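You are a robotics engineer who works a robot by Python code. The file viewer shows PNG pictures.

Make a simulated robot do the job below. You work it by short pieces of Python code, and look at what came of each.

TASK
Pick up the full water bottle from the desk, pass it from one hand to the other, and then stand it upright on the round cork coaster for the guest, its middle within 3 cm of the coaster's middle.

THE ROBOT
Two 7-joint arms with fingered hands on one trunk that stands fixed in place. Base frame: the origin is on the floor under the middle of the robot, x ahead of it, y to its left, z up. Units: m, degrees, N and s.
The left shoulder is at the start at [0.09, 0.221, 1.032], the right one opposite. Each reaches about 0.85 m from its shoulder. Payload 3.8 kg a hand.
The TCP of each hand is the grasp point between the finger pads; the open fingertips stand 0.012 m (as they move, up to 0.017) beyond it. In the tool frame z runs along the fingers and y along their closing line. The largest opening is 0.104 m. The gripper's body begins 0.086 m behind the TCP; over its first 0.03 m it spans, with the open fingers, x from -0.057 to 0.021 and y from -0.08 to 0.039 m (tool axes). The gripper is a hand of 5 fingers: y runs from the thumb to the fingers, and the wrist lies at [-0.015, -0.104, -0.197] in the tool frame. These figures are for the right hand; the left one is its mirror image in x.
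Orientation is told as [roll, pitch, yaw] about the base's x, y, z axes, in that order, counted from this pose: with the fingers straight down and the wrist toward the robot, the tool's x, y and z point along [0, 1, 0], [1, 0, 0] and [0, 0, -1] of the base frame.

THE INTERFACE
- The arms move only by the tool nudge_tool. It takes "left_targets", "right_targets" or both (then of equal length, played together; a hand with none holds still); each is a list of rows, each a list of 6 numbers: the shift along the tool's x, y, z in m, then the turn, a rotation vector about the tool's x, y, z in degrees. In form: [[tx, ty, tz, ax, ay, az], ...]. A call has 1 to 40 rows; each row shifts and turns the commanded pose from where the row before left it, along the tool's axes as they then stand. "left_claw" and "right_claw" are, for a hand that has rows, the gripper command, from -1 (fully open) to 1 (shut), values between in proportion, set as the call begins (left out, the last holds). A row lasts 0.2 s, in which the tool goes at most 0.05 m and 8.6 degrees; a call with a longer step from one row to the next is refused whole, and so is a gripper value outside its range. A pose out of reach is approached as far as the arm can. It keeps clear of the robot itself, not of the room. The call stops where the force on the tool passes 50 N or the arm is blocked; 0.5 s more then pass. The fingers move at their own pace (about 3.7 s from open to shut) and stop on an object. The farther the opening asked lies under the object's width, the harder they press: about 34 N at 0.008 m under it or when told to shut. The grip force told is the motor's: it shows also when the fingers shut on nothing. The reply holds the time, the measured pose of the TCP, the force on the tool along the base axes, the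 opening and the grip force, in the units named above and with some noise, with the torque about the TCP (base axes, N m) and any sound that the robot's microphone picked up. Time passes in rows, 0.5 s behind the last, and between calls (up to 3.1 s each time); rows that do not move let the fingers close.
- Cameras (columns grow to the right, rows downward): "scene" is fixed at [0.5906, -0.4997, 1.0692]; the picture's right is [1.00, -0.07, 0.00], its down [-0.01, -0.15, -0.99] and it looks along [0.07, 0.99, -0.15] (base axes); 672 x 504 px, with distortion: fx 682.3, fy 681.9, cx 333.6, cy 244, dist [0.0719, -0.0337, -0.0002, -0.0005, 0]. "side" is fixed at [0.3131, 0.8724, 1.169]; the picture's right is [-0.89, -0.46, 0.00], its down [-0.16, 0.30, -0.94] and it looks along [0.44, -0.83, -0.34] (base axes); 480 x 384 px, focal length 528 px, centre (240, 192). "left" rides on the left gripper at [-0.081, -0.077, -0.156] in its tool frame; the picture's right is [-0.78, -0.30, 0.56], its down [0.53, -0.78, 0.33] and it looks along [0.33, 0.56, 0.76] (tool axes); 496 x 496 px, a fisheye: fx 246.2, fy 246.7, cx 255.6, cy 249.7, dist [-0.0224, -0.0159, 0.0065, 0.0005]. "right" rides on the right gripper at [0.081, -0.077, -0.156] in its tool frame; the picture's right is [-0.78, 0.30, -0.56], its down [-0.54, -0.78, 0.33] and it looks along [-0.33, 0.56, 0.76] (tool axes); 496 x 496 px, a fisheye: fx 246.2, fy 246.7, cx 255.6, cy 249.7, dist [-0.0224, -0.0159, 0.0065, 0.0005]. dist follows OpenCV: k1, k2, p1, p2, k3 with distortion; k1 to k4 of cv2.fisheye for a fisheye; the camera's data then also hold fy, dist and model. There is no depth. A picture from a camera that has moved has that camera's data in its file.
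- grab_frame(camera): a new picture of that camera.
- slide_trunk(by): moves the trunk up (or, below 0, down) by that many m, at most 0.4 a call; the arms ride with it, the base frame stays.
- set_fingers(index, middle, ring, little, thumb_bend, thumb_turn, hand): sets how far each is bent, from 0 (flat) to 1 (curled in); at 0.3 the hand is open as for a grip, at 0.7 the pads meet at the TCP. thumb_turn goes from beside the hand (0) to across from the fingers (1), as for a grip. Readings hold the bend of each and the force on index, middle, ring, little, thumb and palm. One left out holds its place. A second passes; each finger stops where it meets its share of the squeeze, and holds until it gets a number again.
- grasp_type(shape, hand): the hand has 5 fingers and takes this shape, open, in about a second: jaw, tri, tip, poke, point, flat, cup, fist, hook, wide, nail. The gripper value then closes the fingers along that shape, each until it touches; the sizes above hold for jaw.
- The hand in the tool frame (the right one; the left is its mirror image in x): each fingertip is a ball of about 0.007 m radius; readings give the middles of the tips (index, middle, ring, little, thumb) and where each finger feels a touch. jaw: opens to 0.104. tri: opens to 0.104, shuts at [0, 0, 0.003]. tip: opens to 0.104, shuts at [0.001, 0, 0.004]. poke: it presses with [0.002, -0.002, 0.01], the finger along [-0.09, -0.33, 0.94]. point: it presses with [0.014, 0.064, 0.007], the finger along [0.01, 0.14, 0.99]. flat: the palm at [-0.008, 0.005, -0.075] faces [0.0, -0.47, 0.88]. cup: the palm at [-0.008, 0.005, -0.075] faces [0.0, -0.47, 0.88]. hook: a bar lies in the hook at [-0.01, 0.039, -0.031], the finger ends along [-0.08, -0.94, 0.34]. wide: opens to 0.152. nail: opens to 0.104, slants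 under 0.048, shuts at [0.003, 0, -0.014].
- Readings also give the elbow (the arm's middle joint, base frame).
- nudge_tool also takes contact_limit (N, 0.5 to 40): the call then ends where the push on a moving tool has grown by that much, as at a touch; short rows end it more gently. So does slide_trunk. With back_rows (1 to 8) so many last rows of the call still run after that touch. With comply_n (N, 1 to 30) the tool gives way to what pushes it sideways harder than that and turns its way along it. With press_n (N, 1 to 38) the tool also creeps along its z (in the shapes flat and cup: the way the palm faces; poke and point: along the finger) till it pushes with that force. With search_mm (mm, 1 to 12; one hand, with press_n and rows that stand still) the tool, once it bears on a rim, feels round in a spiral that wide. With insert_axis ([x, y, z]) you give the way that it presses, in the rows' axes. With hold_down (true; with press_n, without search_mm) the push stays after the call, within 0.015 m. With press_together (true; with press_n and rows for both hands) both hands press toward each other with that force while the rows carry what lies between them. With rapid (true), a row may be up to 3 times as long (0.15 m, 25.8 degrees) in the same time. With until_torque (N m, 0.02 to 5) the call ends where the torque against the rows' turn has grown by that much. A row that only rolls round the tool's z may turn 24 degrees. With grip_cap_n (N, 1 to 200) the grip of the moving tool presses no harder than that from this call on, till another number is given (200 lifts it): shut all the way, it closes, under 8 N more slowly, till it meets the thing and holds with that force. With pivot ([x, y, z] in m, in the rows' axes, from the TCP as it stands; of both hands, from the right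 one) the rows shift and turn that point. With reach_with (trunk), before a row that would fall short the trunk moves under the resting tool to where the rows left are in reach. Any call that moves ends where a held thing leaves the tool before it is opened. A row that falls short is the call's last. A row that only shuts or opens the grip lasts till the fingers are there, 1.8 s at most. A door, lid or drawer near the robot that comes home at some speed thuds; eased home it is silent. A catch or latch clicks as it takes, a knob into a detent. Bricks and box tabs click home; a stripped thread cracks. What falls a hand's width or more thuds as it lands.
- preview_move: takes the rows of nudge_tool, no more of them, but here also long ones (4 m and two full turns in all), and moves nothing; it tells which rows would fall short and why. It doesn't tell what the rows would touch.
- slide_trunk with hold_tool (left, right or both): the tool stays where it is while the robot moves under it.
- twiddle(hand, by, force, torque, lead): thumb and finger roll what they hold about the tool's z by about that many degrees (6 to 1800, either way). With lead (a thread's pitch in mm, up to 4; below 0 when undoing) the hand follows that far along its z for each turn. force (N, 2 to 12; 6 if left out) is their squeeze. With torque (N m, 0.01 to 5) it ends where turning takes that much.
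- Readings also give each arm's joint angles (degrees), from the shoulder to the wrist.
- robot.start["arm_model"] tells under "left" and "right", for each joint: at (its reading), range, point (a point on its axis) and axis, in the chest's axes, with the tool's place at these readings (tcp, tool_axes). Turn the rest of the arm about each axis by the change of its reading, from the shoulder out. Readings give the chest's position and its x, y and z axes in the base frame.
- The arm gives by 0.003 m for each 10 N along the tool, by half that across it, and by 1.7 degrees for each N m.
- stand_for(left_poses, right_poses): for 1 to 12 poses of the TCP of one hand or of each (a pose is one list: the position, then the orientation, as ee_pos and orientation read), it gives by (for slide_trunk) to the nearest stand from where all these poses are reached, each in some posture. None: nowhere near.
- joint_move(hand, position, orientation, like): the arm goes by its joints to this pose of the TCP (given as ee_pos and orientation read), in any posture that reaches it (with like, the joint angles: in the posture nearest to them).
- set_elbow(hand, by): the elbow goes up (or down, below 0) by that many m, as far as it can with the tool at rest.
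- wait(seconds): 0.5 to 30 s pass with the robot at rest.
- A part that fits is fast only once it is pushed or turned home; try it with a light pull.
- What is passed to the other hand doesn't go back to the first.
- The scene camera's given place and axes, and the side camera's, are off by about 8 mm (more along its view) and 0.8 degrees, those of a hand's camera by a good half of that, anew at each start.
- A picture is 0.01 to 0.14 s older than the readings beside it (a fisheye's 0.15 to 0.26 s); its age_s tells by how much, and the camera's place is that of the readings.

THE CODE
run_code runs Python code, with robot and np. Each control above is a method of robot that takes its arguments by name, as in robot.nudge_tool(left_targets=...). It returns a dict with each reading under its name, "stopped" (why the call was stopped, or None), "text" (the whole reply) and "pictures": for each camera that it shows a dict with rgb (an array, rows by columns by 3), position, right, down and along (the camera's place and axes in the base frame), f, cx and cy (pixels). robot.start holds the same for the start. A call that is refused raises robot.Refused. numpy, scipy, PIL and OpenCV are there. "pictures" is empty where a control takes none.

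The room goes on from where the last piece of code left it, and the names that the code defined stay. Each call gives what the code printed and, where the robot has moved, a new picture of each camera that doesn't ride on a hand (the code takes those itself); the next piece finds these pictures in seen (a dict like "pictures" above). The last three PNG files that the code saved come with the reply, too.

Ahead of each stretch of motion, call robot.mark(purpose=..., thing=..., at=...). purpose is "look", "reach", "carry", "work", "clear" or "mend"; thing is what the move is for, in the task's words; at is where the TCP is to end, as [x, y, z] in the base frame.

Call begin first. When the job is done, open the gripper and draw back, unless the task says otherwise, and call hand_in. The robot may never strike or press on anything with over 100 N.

Request:
begin()

```text
The code runs in /workdir/runs/start0.
t: 0.0
left_ee_pos: [0.4465, 0.3958, 1.0337]
left_orientation: [0.0, 0.0, 0.0]
left_wrist_force: [0.5, -0.4, -0.2]
left_wrist_torque: [0.01, 0.0, 0.0]
left_finger_gap: 0.104
left_grip_force: 0.1
left_shape: jaw
left_bend: [0.3, 0.3, 0.3, 0.3, 0.3, 0.97]
left_finger forces: [0.1, 0.0, 0.0, 0.1, 0.0, 0.1]
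left_fingertips: [[-0.0063, 0.0581, 0.002], [0.0115, 0.0594, 0.0039], [0.0285, 0.0591, -0.0007], [0.0424, 0.0571, -0.0194], [0.0, -0.0586, 0.0027]]
left_joint angles: [51.2, 66.2, 16.8, 117.7, 74.1, -112.9, 20.5]
left_elbow: [0.1747, 0.4941, 0.9586]
right_ee_pos: [0.5088, -0.0452, 1.0119]
right_orientation: [0.0, 0.0, -0.1]
right_wrist_force: [0.5, 1.3, 0.2]
right_wrist_torque: [-0.04, 0.01, 0.02]
right_finger_gap: 0.1038
right_grip_force: 0.0
right_shape: jaw
right_bend: [0.3, 0.3, 0.3, 0.3, 0.3, 0.97]
right_finger forces: [0.0, 0.0, 0.0, 0.0, 0.0, 0.0]
right_fingertips: [[0.0058, 0.0581, 0.002], [-0.011, 0.0586, 0.0035], [-0.0284, 0.0584, 0.0003], [-0.044, 0.0574, -0.0187], [-0.0005, -0.0592, 0.0012]]
right_joint angles: [121.4, 35.0, -74.7, 112.5, -105.8, 98.8, -106.2]
right_elbow: [0.3373, -0.3661, 1.1028]
trunk travel left (down, up): [-0.125, 0.332]
chest position: [0.051, -0.0001, 1.0435]
chest axes: [[0.959, 0.0004, -0.2833], [-0.0004, 1.0, -0.0001], [0.2833, 0.0002, 0.959]]
at 0 s; pictures: scene, side
```

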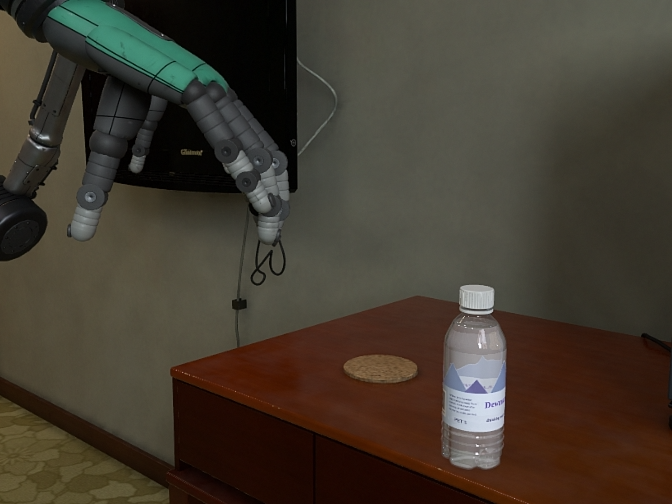

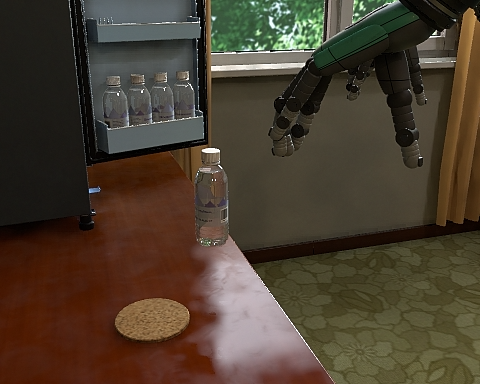

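```python
import json
from PIL import Image
s=robot.start
print(s.keys())
print(json.dumps(s['arm_model'],default=lambda o:np.asarray(o).tolist()))
P={}
for c in ['scene','side','left','right']:
    r=robot.grab_frame(camera=c)
    p=r['pictures'][c]; P[c]=p
    print(c,{k:v for k,v in p.items() if k!='rgb'})
    Image.fromarray(p['rgb']).save(f'{c}0.png')
Image.fromarray(P['left']['rgb']).resize((992,992),Image.LANCZOS).save('l.png')
Image.fromarray(P['right']['rgb']).resize((992,992),Image.LANCZOS).save('r.png')
Image.fromarray(P['scene']['rgb']).resize((1344,1008),Image.LANCZOS).save('sc.png')
```

```text
dict_keys(['stopped', 'text', 't', 'left_ee_pos', 'left_orientation', 'left_wrist_force', 'left_wrist_torque', 'left_finger_gap', 'left_grip_force', 'left_shape', 'left_bend', 'left_finger forces', 'left_fingertips', 'left_joint angles', 'left_elbow', 'right_ee_pos', 'right_orientation', 'right_wrist_force', 'right_wrist_torque', 'right_finger_gap', 'right_grip_force', 'right_shape', 'right_bend', 'right_finger forces', 'right_fingertips', 'right_joint angles', 'right_elbow', 'trunk travel left (down, up)', 'chest position', 'chest axes', 'pictures', 'arm_model'])
{"left": {"at": [51.22, 66.16, 16.85, 117.72, 74.15, -112.93, 20.47], "range": [[-66.0, 170.0], [-23.0, 147.0], [-147.0, 147.0], [2.0, 144.0], [-164.0, 164.0], [-115.0, 115.0], [-172.0, 172.0]], "point": [[0.0396, 0.152, 0.0002], [0.0396, 0.221, 0.0002], [0.0672, 0.3011, -0.022], [0.1433, 0.4916, -0.0467], [0.178, 0.4834, 0.0563], [0.2228, 0.4116, 0.2627], [0.267, 0.4116, 0.2299]], "axis": [[0.0, -1.0, -0.0001], [0.6261, 0.0, 0.7797], [-0.3152, -0.9147, 0.253], [0.864, -0.3868, -0.3222], [-0.2009, 0.3218, -0.9253], [-0.208, -0.937, -0.2807], [-0.8034, 0.0, 0.5955]], "slides": [false, false, false, false, false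, false, false], "tcp": [0.3788, 0.3966, 0.1031], "tool_axes": [[-0.0002, 1.0, -0.0003], [0.9591, 0.0003, 0.2832], [0.2832, -0.0002, -0.9591]]}, "right": {"at": [121.42, 35.02, -74.66, 112.5, -105.79, 98.78, -106.16], "range": [[-66.0, 170.0], [-23.0, 147.0], [-147.0, 147.0], [2.0, 144.0], [-164.0, 164.0], [-115.0, 115.0], [-172.0, 172.0]], "point": [[0.0396, -0.1522, 0.0002], [0.0396, -0.2212, 0.0002], [0.1008, -0.2715, 0.0376], [0.2536, -0.3654, 0.1401], [0.2808, -0.2726, 0.1903], [0.29, -0.0609, 0.2599], [0.3342, -0.0609, 0.2271]], "axis": [[0.0, -1.0, -0.0001], [0.5215, 0.0001, -0.8532], [0.6987, -0.5739, 0.427], [-0.6325, -0.2168, 0.7436], [0.0413, 0.9492, 0.3119], [-0.5722, 0.2784, -0.7714], [0.8032, 0.0, -0.5957]], "slides": [false, false, false, false, false, false, false], "tcp": [0.446, -0.0459, 0.1002], "tool_axes": [[0.0, 1.0, 0.0], [0.9591, 0.0, 0.2829], [0.2829, 0.0, -0.9591]]}}
scene {'position': array([ 0.5906, -0.4997,  1.0692]), 'right': array([ 0.9976, -0.0698,  0.    ]), 'down': array([-0.0104, -0.1493, -0.9887]), 'along': array([ 0.069 ,  0.9863, -0.1497]), 'f': 682.3, 'cx': 333.6, 'cy': 244.0, 'fy': 681.9, 'dist': array([ 0.0719, -0.0337, -0.0002, -0.0005,  0.    ]), 'model': 'radial', 'age_s': 0.094}
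side {'position': array([0.3131, 0.8724, 1.169 ]), 'right': array([-0.8854, -0.4648,  0.    ]), 'down': array([-0.1574,  0.2998, -0.9409]), 'along': array([ 0.4373, -0.8331, -0.3386]), 'f': 527.5, 'cx': 240.0, 'cy': 192.0, 'age_s': 0.102}
left {'position': array([0.3698, 0.3155, 1.1899]), 'right': array([-0.295 , -0.7767, -0.5565]), 'down': array([-0.7777,  0.5336, -0.3323]), 'along': array([ 0.5551,  0.3348, -0.7615]), 'f': 246.2, 'cx': 255.6, 'cy': 249.7, 'fy': 246.7, 'dist': array([-0.0224, -0.0159,  0.0065,  0.0005]), 'model': 'fisheye', 'age_s': 0.187}
right {'position': array([0.4324, 0.0345, 1.1672]), 'right': array([ 0.2969, -0.7763,  0.5561]), 'down': array([-0.7765, -0.5352, -0.3324]), 'along': array([ 0.5556, -0.3331, -0.7618]), 'f': 246.2, 'cx': 255.6, 'cy': 249.7, 'fy': 246.7, 'dist': array([-0.0224, -0.0159,  0.0065,  0.0005]), 'model': 'fisheye', 'age_s': 0.241}
at 0 s; pictures: l.png, r.png, sc.png
```

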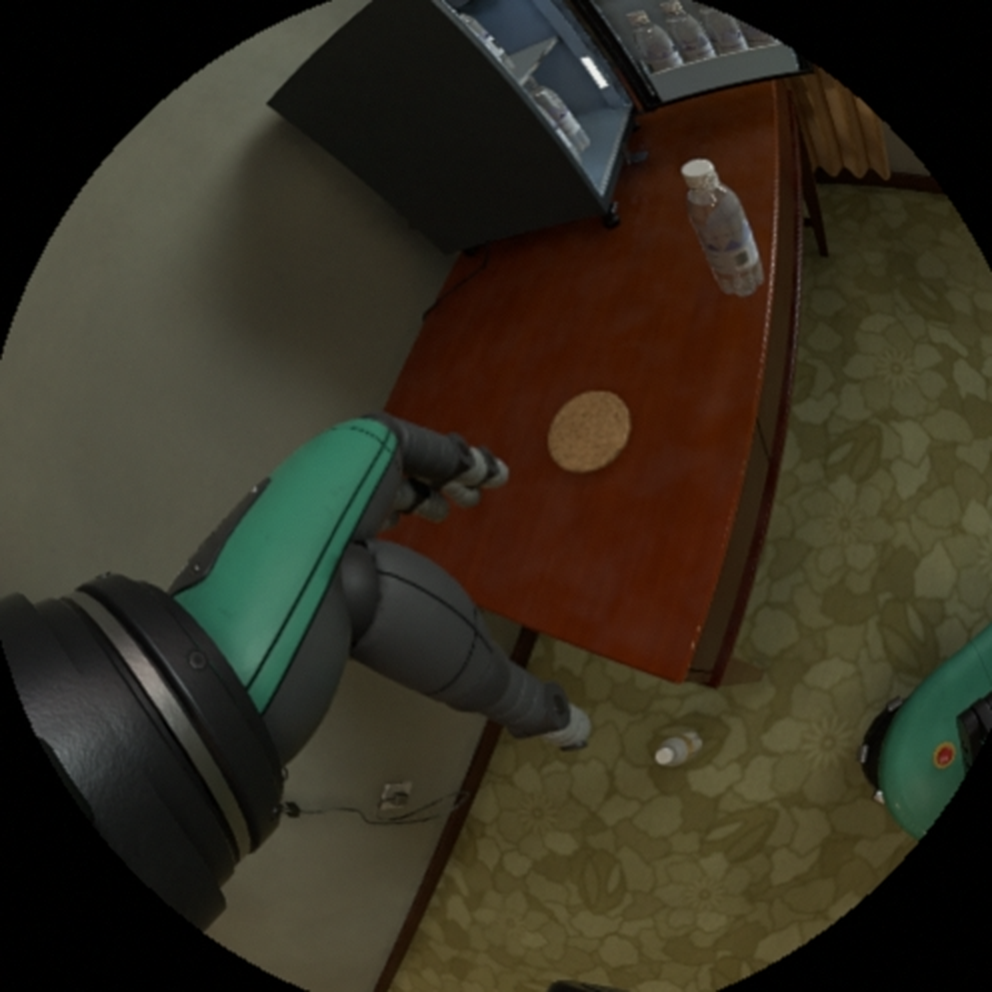

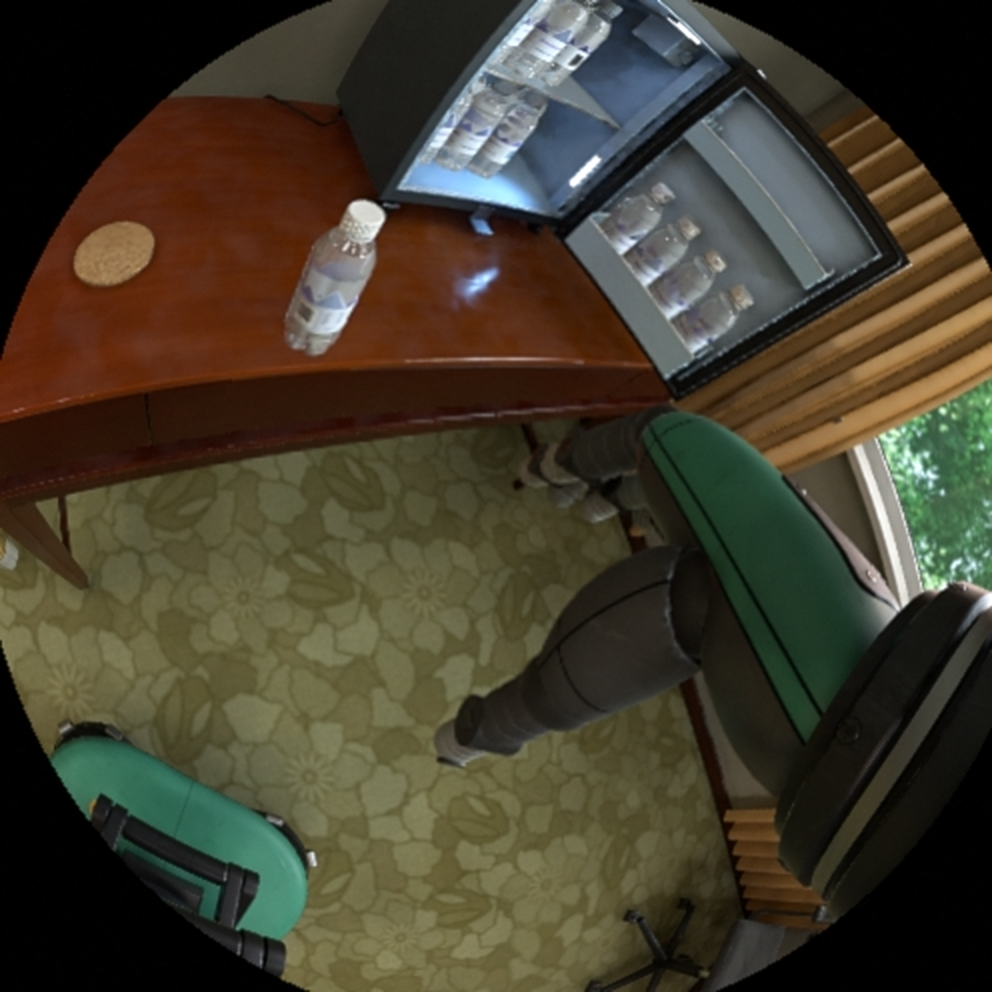

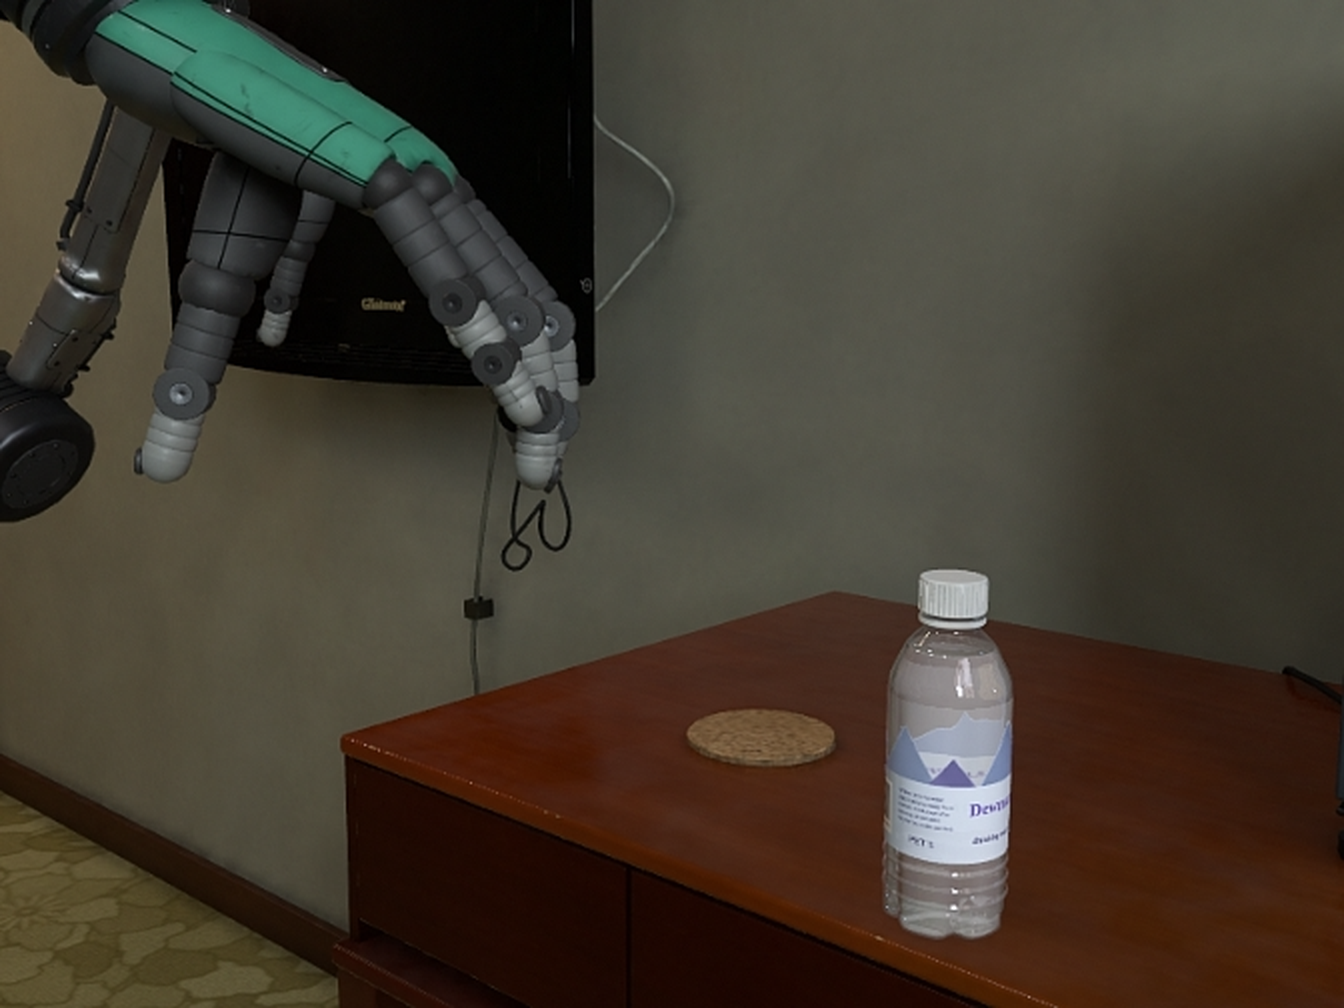

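```python
import cv2
from scipy.spatial.transform import Rotation as Rot
from scipy.optimize import least_squares
def ray(p,u,v):
    fx=p['f'];fy=p.get('fy',fx)
    K=np.array([[fx,0,p['cx']],[0,fy,p['cy']],[0,0,1.]])
    pt=np.array([[[u,v]]],float)
    m=p.get('model')
    if m=='fisheye': x,y=cv2.fisheye.undistortPoints(pt,K,np.array(p['dist'],float))[0,0]
    elif m=='radial': x,y=cv2.undistortPoints(pt,K,np.array(p['dist'],float))[0,0]
    else: x,y=(u-p['cx'])/fx,(v-p['cy'])/fy
    d=x*np.array(p['right'])+y*np.array(p['down'])+np.array(p['along'])
    return np.array(p['position']),d/np.linalg.norm(d)
def proj(p,X):
    X=np.atleast_2d(X).astype(float)
    fx=p['f'];fy=p.get('fy',fx)
    K=np.array([[fx,0,p['cx']],[0,fy,p['cy']],[0,0,1.]])
    Xc=(X-p['position'])@np.array([p['right'],p['down'],p['along']]).T
    m=p.get('model')
    if m=='fisheye':
        r=np.hypot(Xc[:,0],Xc[:,1]);th=np.arctan2(r,Xc[:,2]);k=p['dist']
        td=th*(1+k[0]*th**2+k[1]*th**4+k[2]*th**6+k[3]*th**8)
        return np.c_[fx*td*Xc[:,0]/r+p['cx'],fy*td*Xc[:,1]/r+p['cy']]
    d=np.array(p['dist'],float) if m=='radial' else np.zeros(5)
    return cv2.projectPoints(Xc.reshape(-1,1,3),np.zeros(3),np.zeros(3),K,d)[0].reshape(-1,2)
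def tri(rs):
    A=np.zeros((3,3));b=np.zeros(3)
    for o,d in rs:
        M=np.eye(3)-np.outer(d,d);A+=M;b+=M@o
    X=np.linalg.solve(A,b)
    return X,[round(float(np.linalg.norm(np.cross(X-o,d))),4) for o,d in rs]
def onz(p,u,v,z):
    o,d=ray(p,u,v);return o+d*(z-o[2])/d[2]
def crop(p,cu,cv_,h,S=480):
    from PIL import ImageDraw
    im=Image.fromarray(p['rgb']).crop((cu-h,cv_-h,cu+h,cv_+h)).resize((S,S),Image.BICUBIC)
    d=ImageDraw.Draw(im);k=S/(2*h)
    st=10 if h<=60 else 20
    for u in range((cu-h)//st*st+st,cu+h,st):
        x=(u+.5-(cu-h))*k;d.line([x,0,x,6],fill='yellow');d.text((x-8,7),str(u),fill='yellow')
    for v in range((cv_-h)//st*st+st,cv_+h,st):
        y=(v+.5-(cv_-h))*k;d.line([0,y,6,y],fill='yellow');d.text((8,y-5),str(v),fill='yellow')
    return im
def sheet(ims,name,n=2):
    S=ims[0].size[0]
    o=Image.new('RGB',(S*n,S*((len(ims)+n-1)//n)))
    for i,m in enumerate(ims):o.paste(m,(S*(i%n),S*(i//n)))
    o.save(name)
sheet([crop(P['scene'],475,378,100,600),crop(P['side'],211,198,56,600),crop(P['left'],360,113,40,600),crop(P['right'],168,138,44,600)],'a.png')
sheet([crop(P['scene'],380,368,50),crop(P['side'],152,319,50),crop(P['left'],294,215,30),crop(P['right'],57,127,30)],'b.png')
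cap={'scene':(476.5,288.5),'side':(210.5,150.5),'left':(348.5,83.5),'right':(183,106)}
print(tri([ray(P[c],*cap[c]) for c in cap]))
co={'scene':(380.3,367),'side':(152,318),'left':(294.5,215.3),'right':(57,126.7)}
print(tri([ray(P[c],*co[c]) for c in co]))
```

```text
(array([0.76303607, 0.13208576, 0.92790965]), [0.009, 0.0062, 0.005, 0.0062])
(array([0.70400462, 0.38737158, 0.76396464]), [0.0122, 0.0043, 0.0053, 0.0087])
at 0 s; pictures: a.png, b.png
```

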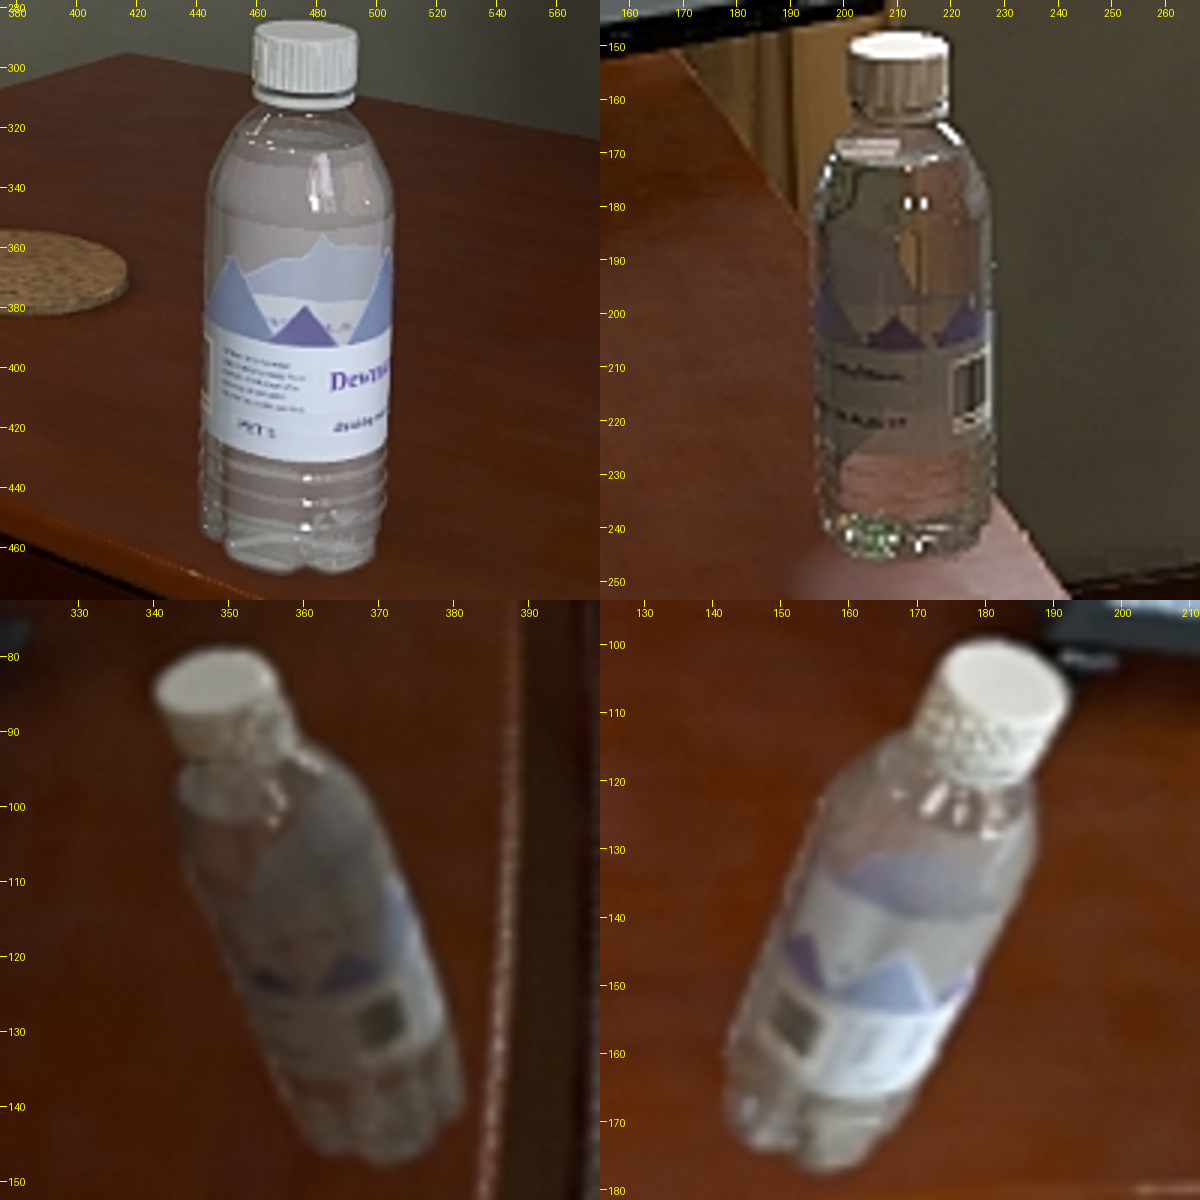

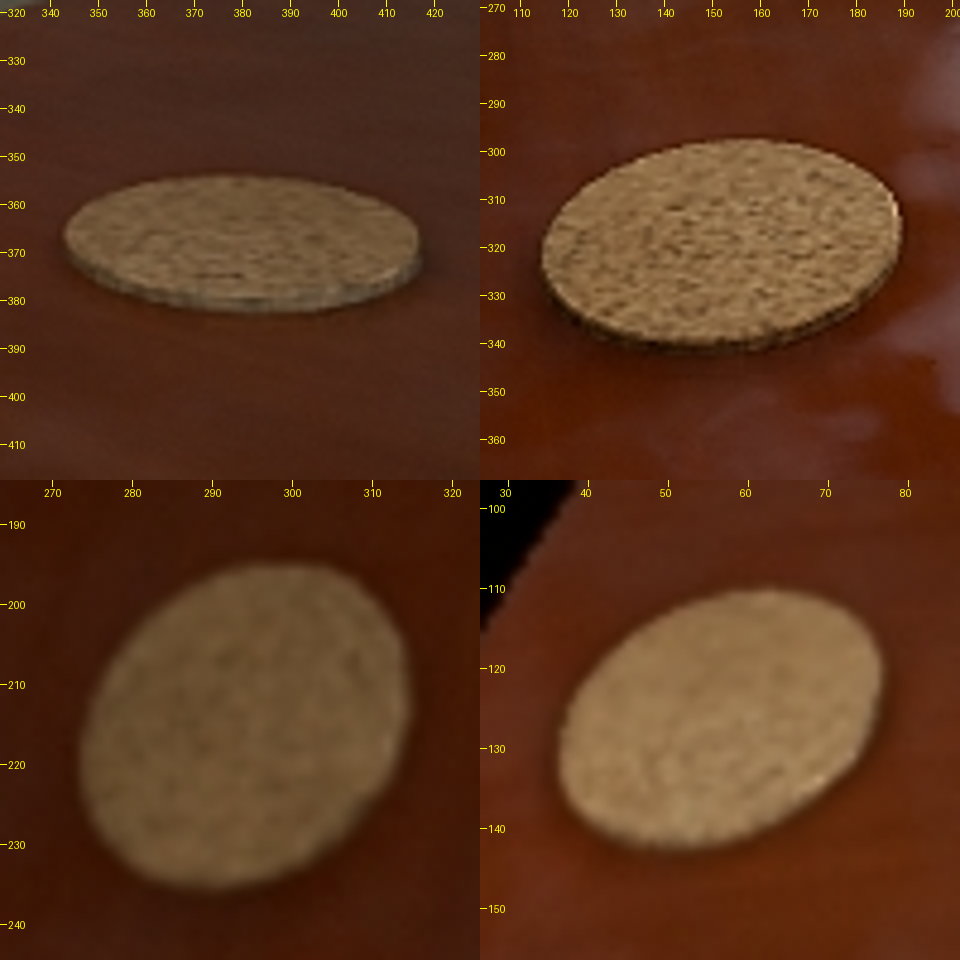

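```python
R0=np.array([[0,1,0],[1,0,0],[0,0,-1.]]).T
def ori2R(o): return Rot.from_euler('xyz',o,degrees=True).as_matrix()@R0
def R2ori(R): return Rot.from_matrix(R@R0.T).as_euler('xyz',degrees=True)
def tips(r,h): return np.array(r[h+'_ee_pos'])+np.array(r[h+'_fingertips'])@ori2R(r[h+'_orientation']).T
for h in ['left','right']:
    for c in ['scene','side',h]:
        print(h,c,proj(P[c],tips(s,h)).round(1).tolist())
sheet([crop(P['scene'],85,225,25,400),crop(P['scene'],138,160,25,400),crop(P['scene'],268,228,25,400),crop(P['side'],411,155,25,400),crop(P['side'],421,98,25,400),crop(P['side'],283,145,25,400),crop(P['side'],353,92,25,400),crop(P['left'],285,362,25,400),crop(P['right'],228,370,25,400)],'a.png',3)
sheet([crop(P['scene'],175,372,25,400),crop(P['left'],342,335,25,400),crop(P['scene'],418,298,25,400),crop(P['side'],87,220,25,400),crop(P['left'],305,108,25,400),crop(P['right'],198,100,25,400),crop(P['side'],205,143,25,400),crop(P['left'],402,36,25,400),crop(P['right'],338,194,25,400)],'b.png',3)
```

```text
left scene [[218.2, 170.0], [220.5, 170.9], [221.4, 166.9], [220.5, 152.5], [125.6, 170.3]]
left side [[294.4, 146.7], [286.2, 152.5], [279.7, 152.2], [276.1, 136.3], [411.9, 164.5]]
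left left [[245.3, 235.4], [231.6, 245.8], [215.3, 254.1], [191.5, 257.2], [285.1, 366.0]]
right scene [[251.0, 229.4], [250.5, 235.0], [248.6, 233.8], [244.9, 205.8], [67.7, 230.9]]
right side [[353.6, 98.6], [356.0, 98.0], [359.0, 94.8], [362.7, 83.1], [423.7, 103.2]]
right right [[266.7, 235.6], [279.7, 246.0], [295.4, 255.0], [321.0, 258.3], [227.1, 367.6]]
at 0 s; pictures: a.png, b.png
```

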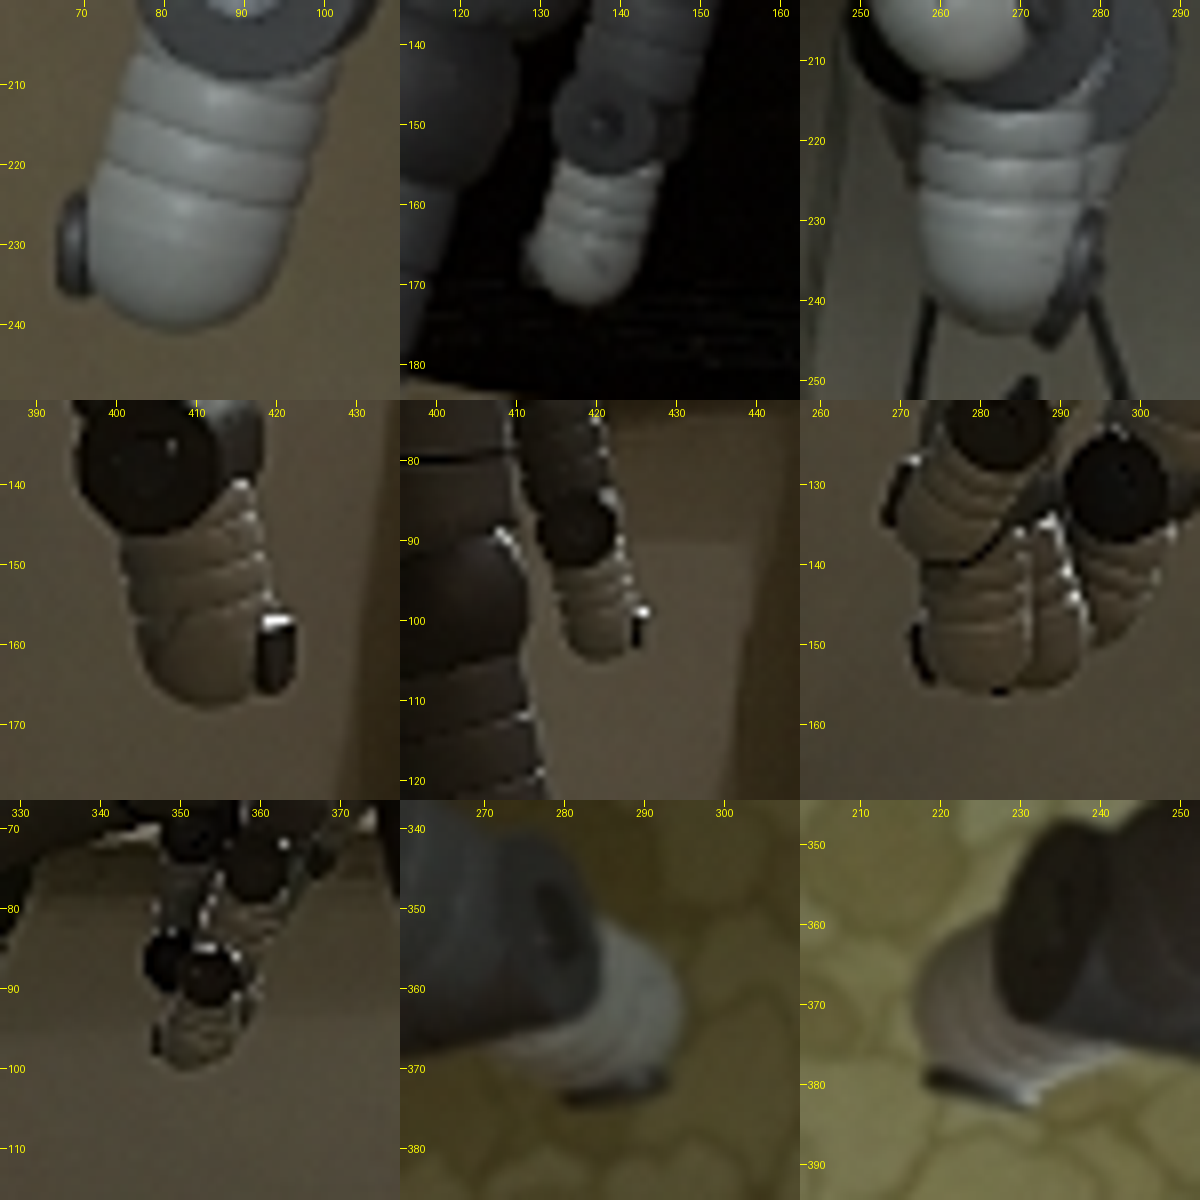

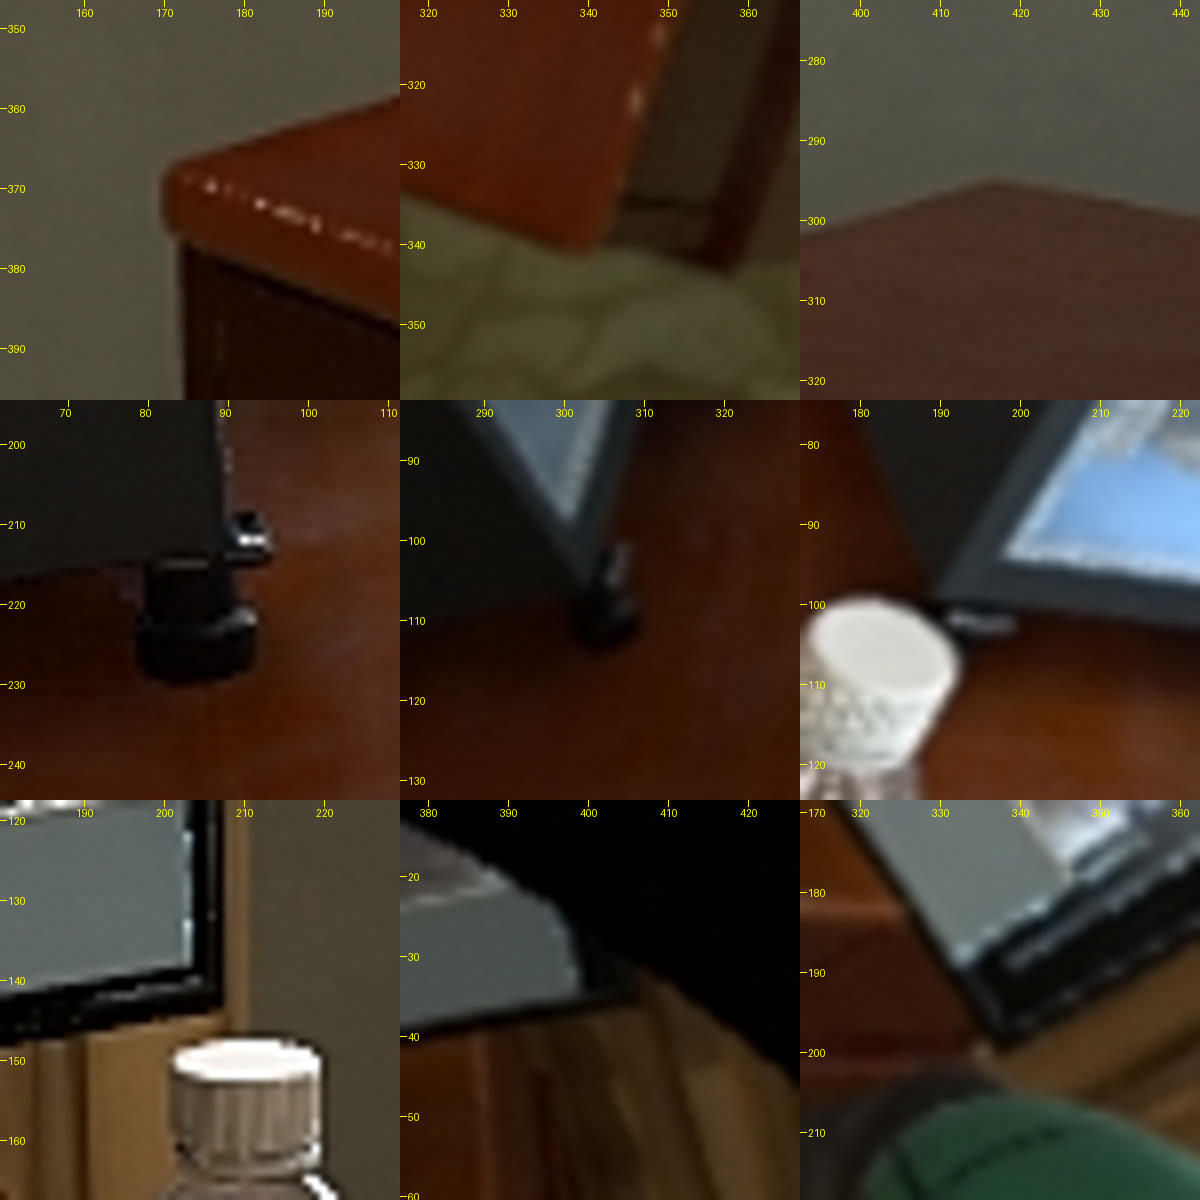

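```python
cams=['scene','side','left','right']
def adj(p,d):
    # d: in camera axes: 3 shift, 3 rotation (rad)
    A=np.array([p['right'],p['down'],p['along']]).T
    A2=A@Rot.from_rotvec(d[3:]).as_matrix()
    q=dict(p);q['position']=np.array(p['position'])+A@d[:3];q['right'],q['down'],q['along']=A2.T
    return q
TL=tips(s,'left');TR=tips(s,'right')
known=[('scene',TR[4],(82.8,228.5)),('scene',TL[4],(135.8,166.2)),('scene',TR[2],(268,233)),
('side',TL[4],(411.5,159.8)),('side',TR[4],(420.3,100.8)),('side',TL[2],(279.7,148.5)),('side',TL[3],(276,133)),('left',TL[4],(286,362)),('right',TR[4],(226.3,369.7))]
feats={'cap':{'scene':(476.5,288),'side':(210.3,150),'left':(348.3,83.3),'right':(182.7,105.6)},
'co':{'scene':(380,366.5),'side':(152,318),'left':(294.2,215.2),'right':(56.6,126.3)},
'corner':{'scene':(171,367.5),'left':(340,341.5)},
'shelf':{'side':(203.3,138),'left':(399,34),'right':(332.7,189.5)},
'inner':{'left':(300.5,97.5),'right':(198,93.7)},
'bar':{'left':(370.5,128.3),'right':(152,155.8),'side':(223.7,214.3)}}
names=list(feats)
x0=np.r_[np.zeros(24),np.concatenate([tri([ray(P[c],*feats[n][c]) for c in feats[n]])[0] for n in names])]
def res(x):
    Q={c:adj(P[c],x[6*i:6*i+6]) for i,c in enumerate(cams)}
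    r=[]
    for i,c in enumerate(cams):
        k=1 if i<2 else .55
        r+=list(x[6*i:6*i+3]/(np.array([.006,.006,.01])*k))+list(x[6*i+3:6*i+6]/np.radians(.6*k))
    for c,X,uv in known:
        sg=np.hypot(.7,.001*P[c]['f']/np.linalg.norm(X-P[c]['position']))
        r+=list((proj(Q[c],X)[0]-uv)/sg)
    for j,n in enumerate(names):
        for c,uv in feats[n].items(): r+=list((proj(Q[c],x[24+3*j:27+3*j])[0]-uv)/(.5 if j<2 else 1.))
    return np.array(r)
o=least_squares(res,x0,x_scale=.01);x=o.x
D={c:x[6*i:6*i+6] for i,c in enumerate(cams)}
Q={c:adj(P[c],D[c]) for c in cams}
cov=np.linalg.inv(o.jac.T@o.jac);sd=np.sqrt(np.diag(cov))
for c in cams: print(c,D[c][:3].round(4),np.degrees(D[c][3:]).round(2))
for j,n in enumerate(names): print(n,x[24+3*j:27+3*j].round(4),sd[24+3*j:27+3*j].round(4))
print(o.fun[24:].round(1))
CAP=x[24:27].copy();CO=x[27:30].copy()
zd=CO[2]-.005
for c,uv in [('scene',(171,367.5)),('scene',(417,295)),('scene',(510,498)),('side',(230,236)),('side',(335,382)),('right',(190,180)),('right',(320,182)),('side',(86,226))]: print(c,uv,onz(Q[c],*uv,zd).round(3))
```

```text
scene [-0.0096 -0.0025  0.0092] [-0.39 -0.4  -0.18]
side [-0.0039  0.0026 -0.004 ] [-0.19  0.42 -0.08]
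left [-0.0005  0.0011 -0.004 ] [ 0.11 -0.14  0.2 ]
right [0.0003 0.0008 0.0051] [-0.07  0.06  0.29]
cap [0.756  0.1321 0.9286] [0.0016 0.0016 0.0015]
co [0.6998 0.3881 0.7633] [0.0017 0.0018 0.002 ]
corner [0.4172 0.4188 0.7575] [0.0016 0.0024 0.0024]
shelf [ 1.0209 -0.2806  0.827 ] [0.0073 0.0068 0.0045]
inner [0.9905 0.1835 0.8178] [0.0097 0.003  0.0065]
bar [0.7287 0.1362 0.8184] [0.0024 0.0022 0.0025]
[ 0.1  0.3  0.6  0.1 -0.4 -0.2 -0.8  0.5  0.9 -0.  -0.1 -0.3  0.2 -0.5
  0.1  0.4 -0.1  0.  -0.  -0.3 -0.3  0.3 -0.  -0.3 -0.1  0.5 -0.1  0.2
  0.3  0.2 -0.2 -0.2  0.1 -0.6 -0.2  0.1 -0.2 -0.3 -0.1 -0.2  0.3  0.4
  0.1 -0.2 -0.  -0.  -0.   0.   0.1  0.6  0.1  0.  -0.2 -0.4]
scene (171, 367.5) [0.418 0.417 0.758]
scene (417, 295) [0.83  0.821 0.758]
scene (510, 498) [0.77  0.058 0.758]
side (230, 236) [0.737 0.097 0.758]
side (335, 382) [0.443 0.39  0.758]
right (190, 180) [0.784 0.054 0.758]
right (320, 182) [ 1.116 -0.281  0.758]
side (86, 226) [1.004 0.186 0.758]
at 0 s; pictures: none, as the robot has not moved
```

```python
B=CAP[:2].copy()
def prof(p,u,v):
    o,d=ray(p,u,v);t=((B-o[:2])@d[:2])/(d[:2]@d[:2]);X=o+t*d
    return round(float(np.linalg.norm(X[:2]-B)),4),round(float(X[2]-zd),4)
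for uv in [(459.3,290),(493.5,290),(458.5,305),(493,305),(458,313),(493,314),(450,323),(500,325),(445,335),(504,337),(443.3,347),(505.5,348),(442.5,370),(505.5,370),(441.5,400),(504.5,400),(441,420),(503.5,420),(440.5,440),(503,444),(441.5,455),(499,460)]:
    print(uv,prof(Q['scene'],*uv))
def sideR(h,psi,pitch=0):
    z=np.array([np.cos(np.radians(psi)),np.sin(np.radians(psi)),0]);x=np.array([0,0,1. if h=='right' else -1.])
    return np.array([x,np.cross(z,x),z]).T
def pose(p,R): return [float(a) for a in list(p)+list(R2ori(R))]
for psi in [35,45,55,65,75]:
    R=sideR('right',psi);p=np.r_[B,zd+.062]+R[:,2]*.008
    r=robot.stand_for(right_poses=[pose(p,R),pose(p-R[:,2]*.1,R)])
    print(psi,np.round(pose(p,R),3),r['text'])
for psi in [-55,-40,-25,-10,10]:
    R=sideR('left',psi);p=CO+[0,0,.11]+R[:,2]*.008
    r=robot.stand_for(left_poses=[pose(p,R),pose(p-R[:,2]*.1,R)])
    print(psi,np.round(pose(p,R),3),r['text'])
```

```text
(459.3, 290) (0.0158, 0.1675)
(493.5, 290) (0.0156, 0.1691)
(458.5, 305) (0.0161, 0.1528)
(493, 305) (0.0157, 0.1546)
(458, 313) (0.0164, 0.145)
(493, 314) (0.016, 0.146)
(450, 323) (0.0236, 0.1348)
(500, 325) (0.0227, 0.1358)
(445, 335) (0.028, 0.1228)
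(504, 337) (0.0267, 0.1245)
(443.3, 347) (0.0293, 0.1108)
(505.5, 348) (0.0285, 0.114)
(442.5, 370) (0.0295, 0.0877)
(505.5, 370) (0.0292, 0.0925)
(441.5, 400) (0.0298, 0.0573)
(504.5, 400) (0.0293, 0.0628)
(441, 420) (0.0298, 0.0369)
(503.5, 420) (0.0291, 0.0427)
(440.5, 440) (0.0299, 0.0164)
(503, 444) (0.0294, 0.0186)
(441.5, 455) (0.0286, 0.0009)
(499, 460) (0.0262, 0.0019)
35 [  0.763   0.137   0.82   90.      0.    -55.   ] by: -0.1
45 [  0.762   0.138   0.82   90.      0.    -45.   ] by: -0.1
55 [  0.761   0.139   0.82   90.      0.    -35.   ] by: -0.1
65 [  0.759   0.139   0.82   90.      0.    -25.   ] by: -0.1
75 [  0.758   0.14    0.82   90.      0.    -15.   ] by: -0.1
-55 [  0.704   0.382   0.873 -90.      0.     35.   ] by: -0.1
-40 [  0.706   0.383   0.873 -90.      0.     50.   ] by: 0.0
-25 [  0.707   0.385   0.873 -90.      0.     65.   ] by: 0.0
-10 [  0.708   0.387   0.873 -90.      0.     80.   ] by: 0.0
10 [  0.708   0.39    0.873 -90.      0.    100.   ] by: 0.0
at 0 s; pictures: scene, side
```

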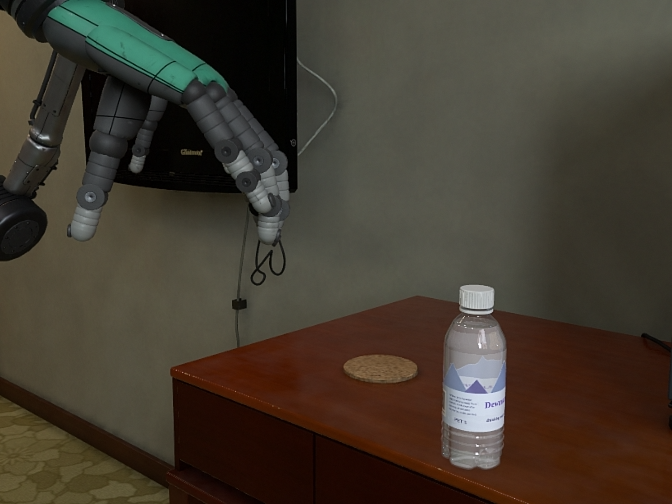

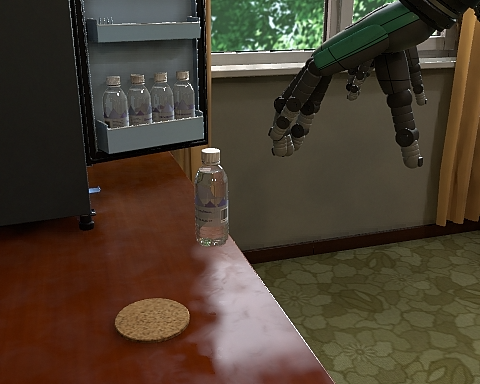

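```python
AM=s['arm_model']
def fk(h,q,st):
    m=AM[h];R=np.eye(3);t=np.zeros(3);pts=[]
    for i in range(7):
        a=np.array(m['axis'][i]);a=a/np.linalg.norm(a);p=np.array(m['point'][i])
        pts.append(R@p+t)
        Ri=Rot.from_rotvec(a*np.radians(q[i]-m['at'][i])).as_matrix()
        t=t+R@(p-Ri@p);R=R@Ri
    C=np.array(st['chest axes']).T;c=np.array(st['chest position'])
    return c+C@(R@np.array(m['tcp'])+t),C@R@np.array(m['tool_axes']).T,c+np.array(pts)@C.T
for h in ['left','right']:
    p,R,pts=fk(h,s[h+'_joint angles'],s);print(h,p.round(3),R2ori(R).round(1),pts.round(3).tolist(),((pts-p)@R).round(3)[-2:])
def cur(r,h): return np.array(r[h+'_ee_pos']),ori2R(r[h+'_orientation'])
def rows_of(start,poses):
    p,R=start;out=[]
    for p2,R2 in poses:
        out.append([float(a) for a in np.r_[R.T@(p2-p),Rot.from_matrix(R.T@R2).as_rotvec(degrees=True)]]);p,R=p2,R2
    return out
for psi in [45,55,65]:
    R=sideR('right',psi);p=np.r_[B,zd+.062]+R[:,2]*.008
    r=robot.preview_move(right_targets=rows_of(cur(s,'right'),[(p-R[:,2]*.1,R),(p,R)]))
    print(psi,r['text'])
print({k:v for k,v in r.items() if k!='pictures'})
H=np.array([.62,.13,.88])
for a,b in [(65,-45),(75,-35),(55,-55)]:
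    R=sideR('right',a);p=H+R[:,2]*.008
    L=sideR('left',b);pl=H+[0,0,.045]+L[:,2]*.008
    r=robot.preview_move(right_targets=rows_of(cur(s,'right'),[(p,R),(p,R)]),left_targets=rows_of(cur(s,'left'),[(pl-L[:,2]*.1,L),(pl,L)]))
    print(a,b,r['text'])
```

```text
left [0.443 0.397 1.035] [0.  0.  0.1] [[0.089, 0.152, 1.032], [0.089, 0.221, 1.032], [0.109, 0.301, 1.003], [0.175, 0.492, 0.958], [0.237, 0.483, 1.047], [0.339, 0.412, 1.232], [0.372, 0.412, 1.188]] [[ 0.015 -0.104 -0.197]
 [ 0.015 -0.071 -0.153]]
right [ 0.507 -0.046  1.013] [-0.1  0.1  0.1] [[0.089, -0.152, 1.032], [0.089, -0.221, 1.032], [0.158, -0.272, 1.051], [0.334, -0.365, 1.106], [0.374, -0.272, 1.146], [0.403, -0.061, 1.21], [0.436, -0.061, 1.166]] [[-0.015 -0.104 -0.197]
 [-0.015 -0.071 -0.153]]
45 right hand would fall short: row 1, 2 (row 1: joint 5 at its end (1 is at the shoulder); short by 0.108 m and 37.0 degrees; another posture of the arm reaches the last pose; with reach_with the robot looks for a place from which the rows are in reach)
right fingertips at the last pose, as now bent (base frame): [[0.804, 0.099, 0.827], [0.806, 0.099, 0.81], [0.803, 0.096, 0.793], [0.788, 0.084, 0.778], [0.721, 0.181, 0.821]]
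55 right hand would fall short: row 1, 2 (row 1: joint 5 at its end (1 is at the shoulder); short by 0.105 m and 35.0 degrees; another posture of the arm reaches the last pose; with reach_with the robot looks for a place from which the rows are in reach)
right fingertips at the last pose, as now bent (base frame): [[0.809, 0.108, 0.827], [0.811, 0.108, 0.81], [0.808, 0.105, 0.793], [0.796, 0.09, 0.778], [0.713, 0.174, 0.821]]
65 every row is in reach
right fingertips at the last pose, as now bent (base frame): [[0.813, 0.118, 0.827], [0.814, 0.118, 0.81], [0.812, 0.114, 0.793], [0.802, 0.098, 0.778], [0.706, 0.166, 0.821]]
{'stopped': None, 'text': 'every row is in reach\nright fingertips at the last pose, as now bent (base frame): [[0.813, 0.118, 0.827], [0.814, 0.118, 0.81], [0.812, 0.114, 0.793], [0.802, 0.098, 0.778], [0.706, 0.166, 0.821]]', 'every row is in reach': '', 'right fingertips at the last pose, as now bent (base frame)': [[0.813, 0.118, 0.827], [0.814, 0.118, 0.81], [0.812, 0.114, 0.793], [0.802, 0.098, 0.778], [0.706, 0.166, 0.821]]}
65 -45 right hand would fall short: row 1, 2 (row 1: joint 5 at its end (1 is at the shoulder); short by 0.077 m and 28.0 degrees; another posture of the arm reaches the last pose; with reach_with the robot looks for a place from which the rows are in reach)
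left fingertips at the last pose, as now bent (base frame): [[0.667, 0.164, 0.932], [0.669, 0.164, 0.915], [0.667, 0.168, 0.898], [0.651, 0.179, 0.883], [0.584, 0.082, 0.926]]
right fingertips at the last pose, as now bent (base frame): [[0.677, 0.115, 0.886], [0.678, 0.116, 0.869], [0.676, 0.112, 0.852], [0.666, 0.096, 0.837], [0.57, 0.164, 0.881]]
75 -35 left hand would fall short: row 1, 2 (row 1: joint 4 at its end (1 is at the shoulder); short by 0.101 m and 40.0 degrees; another posture of the arm reaches the last pose; with reach_with the robot looks for a place from which the rows are in reach)
left fingertips at the last pose, as now bent (base frame): [[0.661, 0.172, 0.932], [0.662, 0.172, 0.915], [0.659, 0.176, 0.898], [0.642, 0.184, 0.883], [0.593, 0.077, 0.926]]
right fingertips at the last pose, as now bent (base frame): [[0.678, 0.125, 0.886], [0.679, 0.126, 0.869], [0.678, 0.122, 0.852], [0.672, 0.104, 0.837], [0.565, 0.154, 0.881]]
55 -55 right hand would fall short: row 1, 2 (row 1: joint 5 at its end (1 is at the shoulder); short by 0.082 m and 31.0 degrees; another posture of the arm reaches the last pose; with reach_with the robot looks for a place from which the rows are in reach)
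left fingertips at the last pose, as now bent (base frame): [[0.672, 0.155, 0.932], [0.674, 0.155, 0.915], [0.672, 0.159, 0.898], [0.659, 0.173, 0.883], [0.576, 0.089, 0.926]]
right fingertips at the last pose, as now bent (base frame): [[0.673, 0.106, 0.886], [0.675, 0.106, 0.869], [0.672, 0.102, 0.852], [0.66, 0.088, 0.837], [0.577, 0.172, 0.881]]
at 0 s; pictures: scene, side
```

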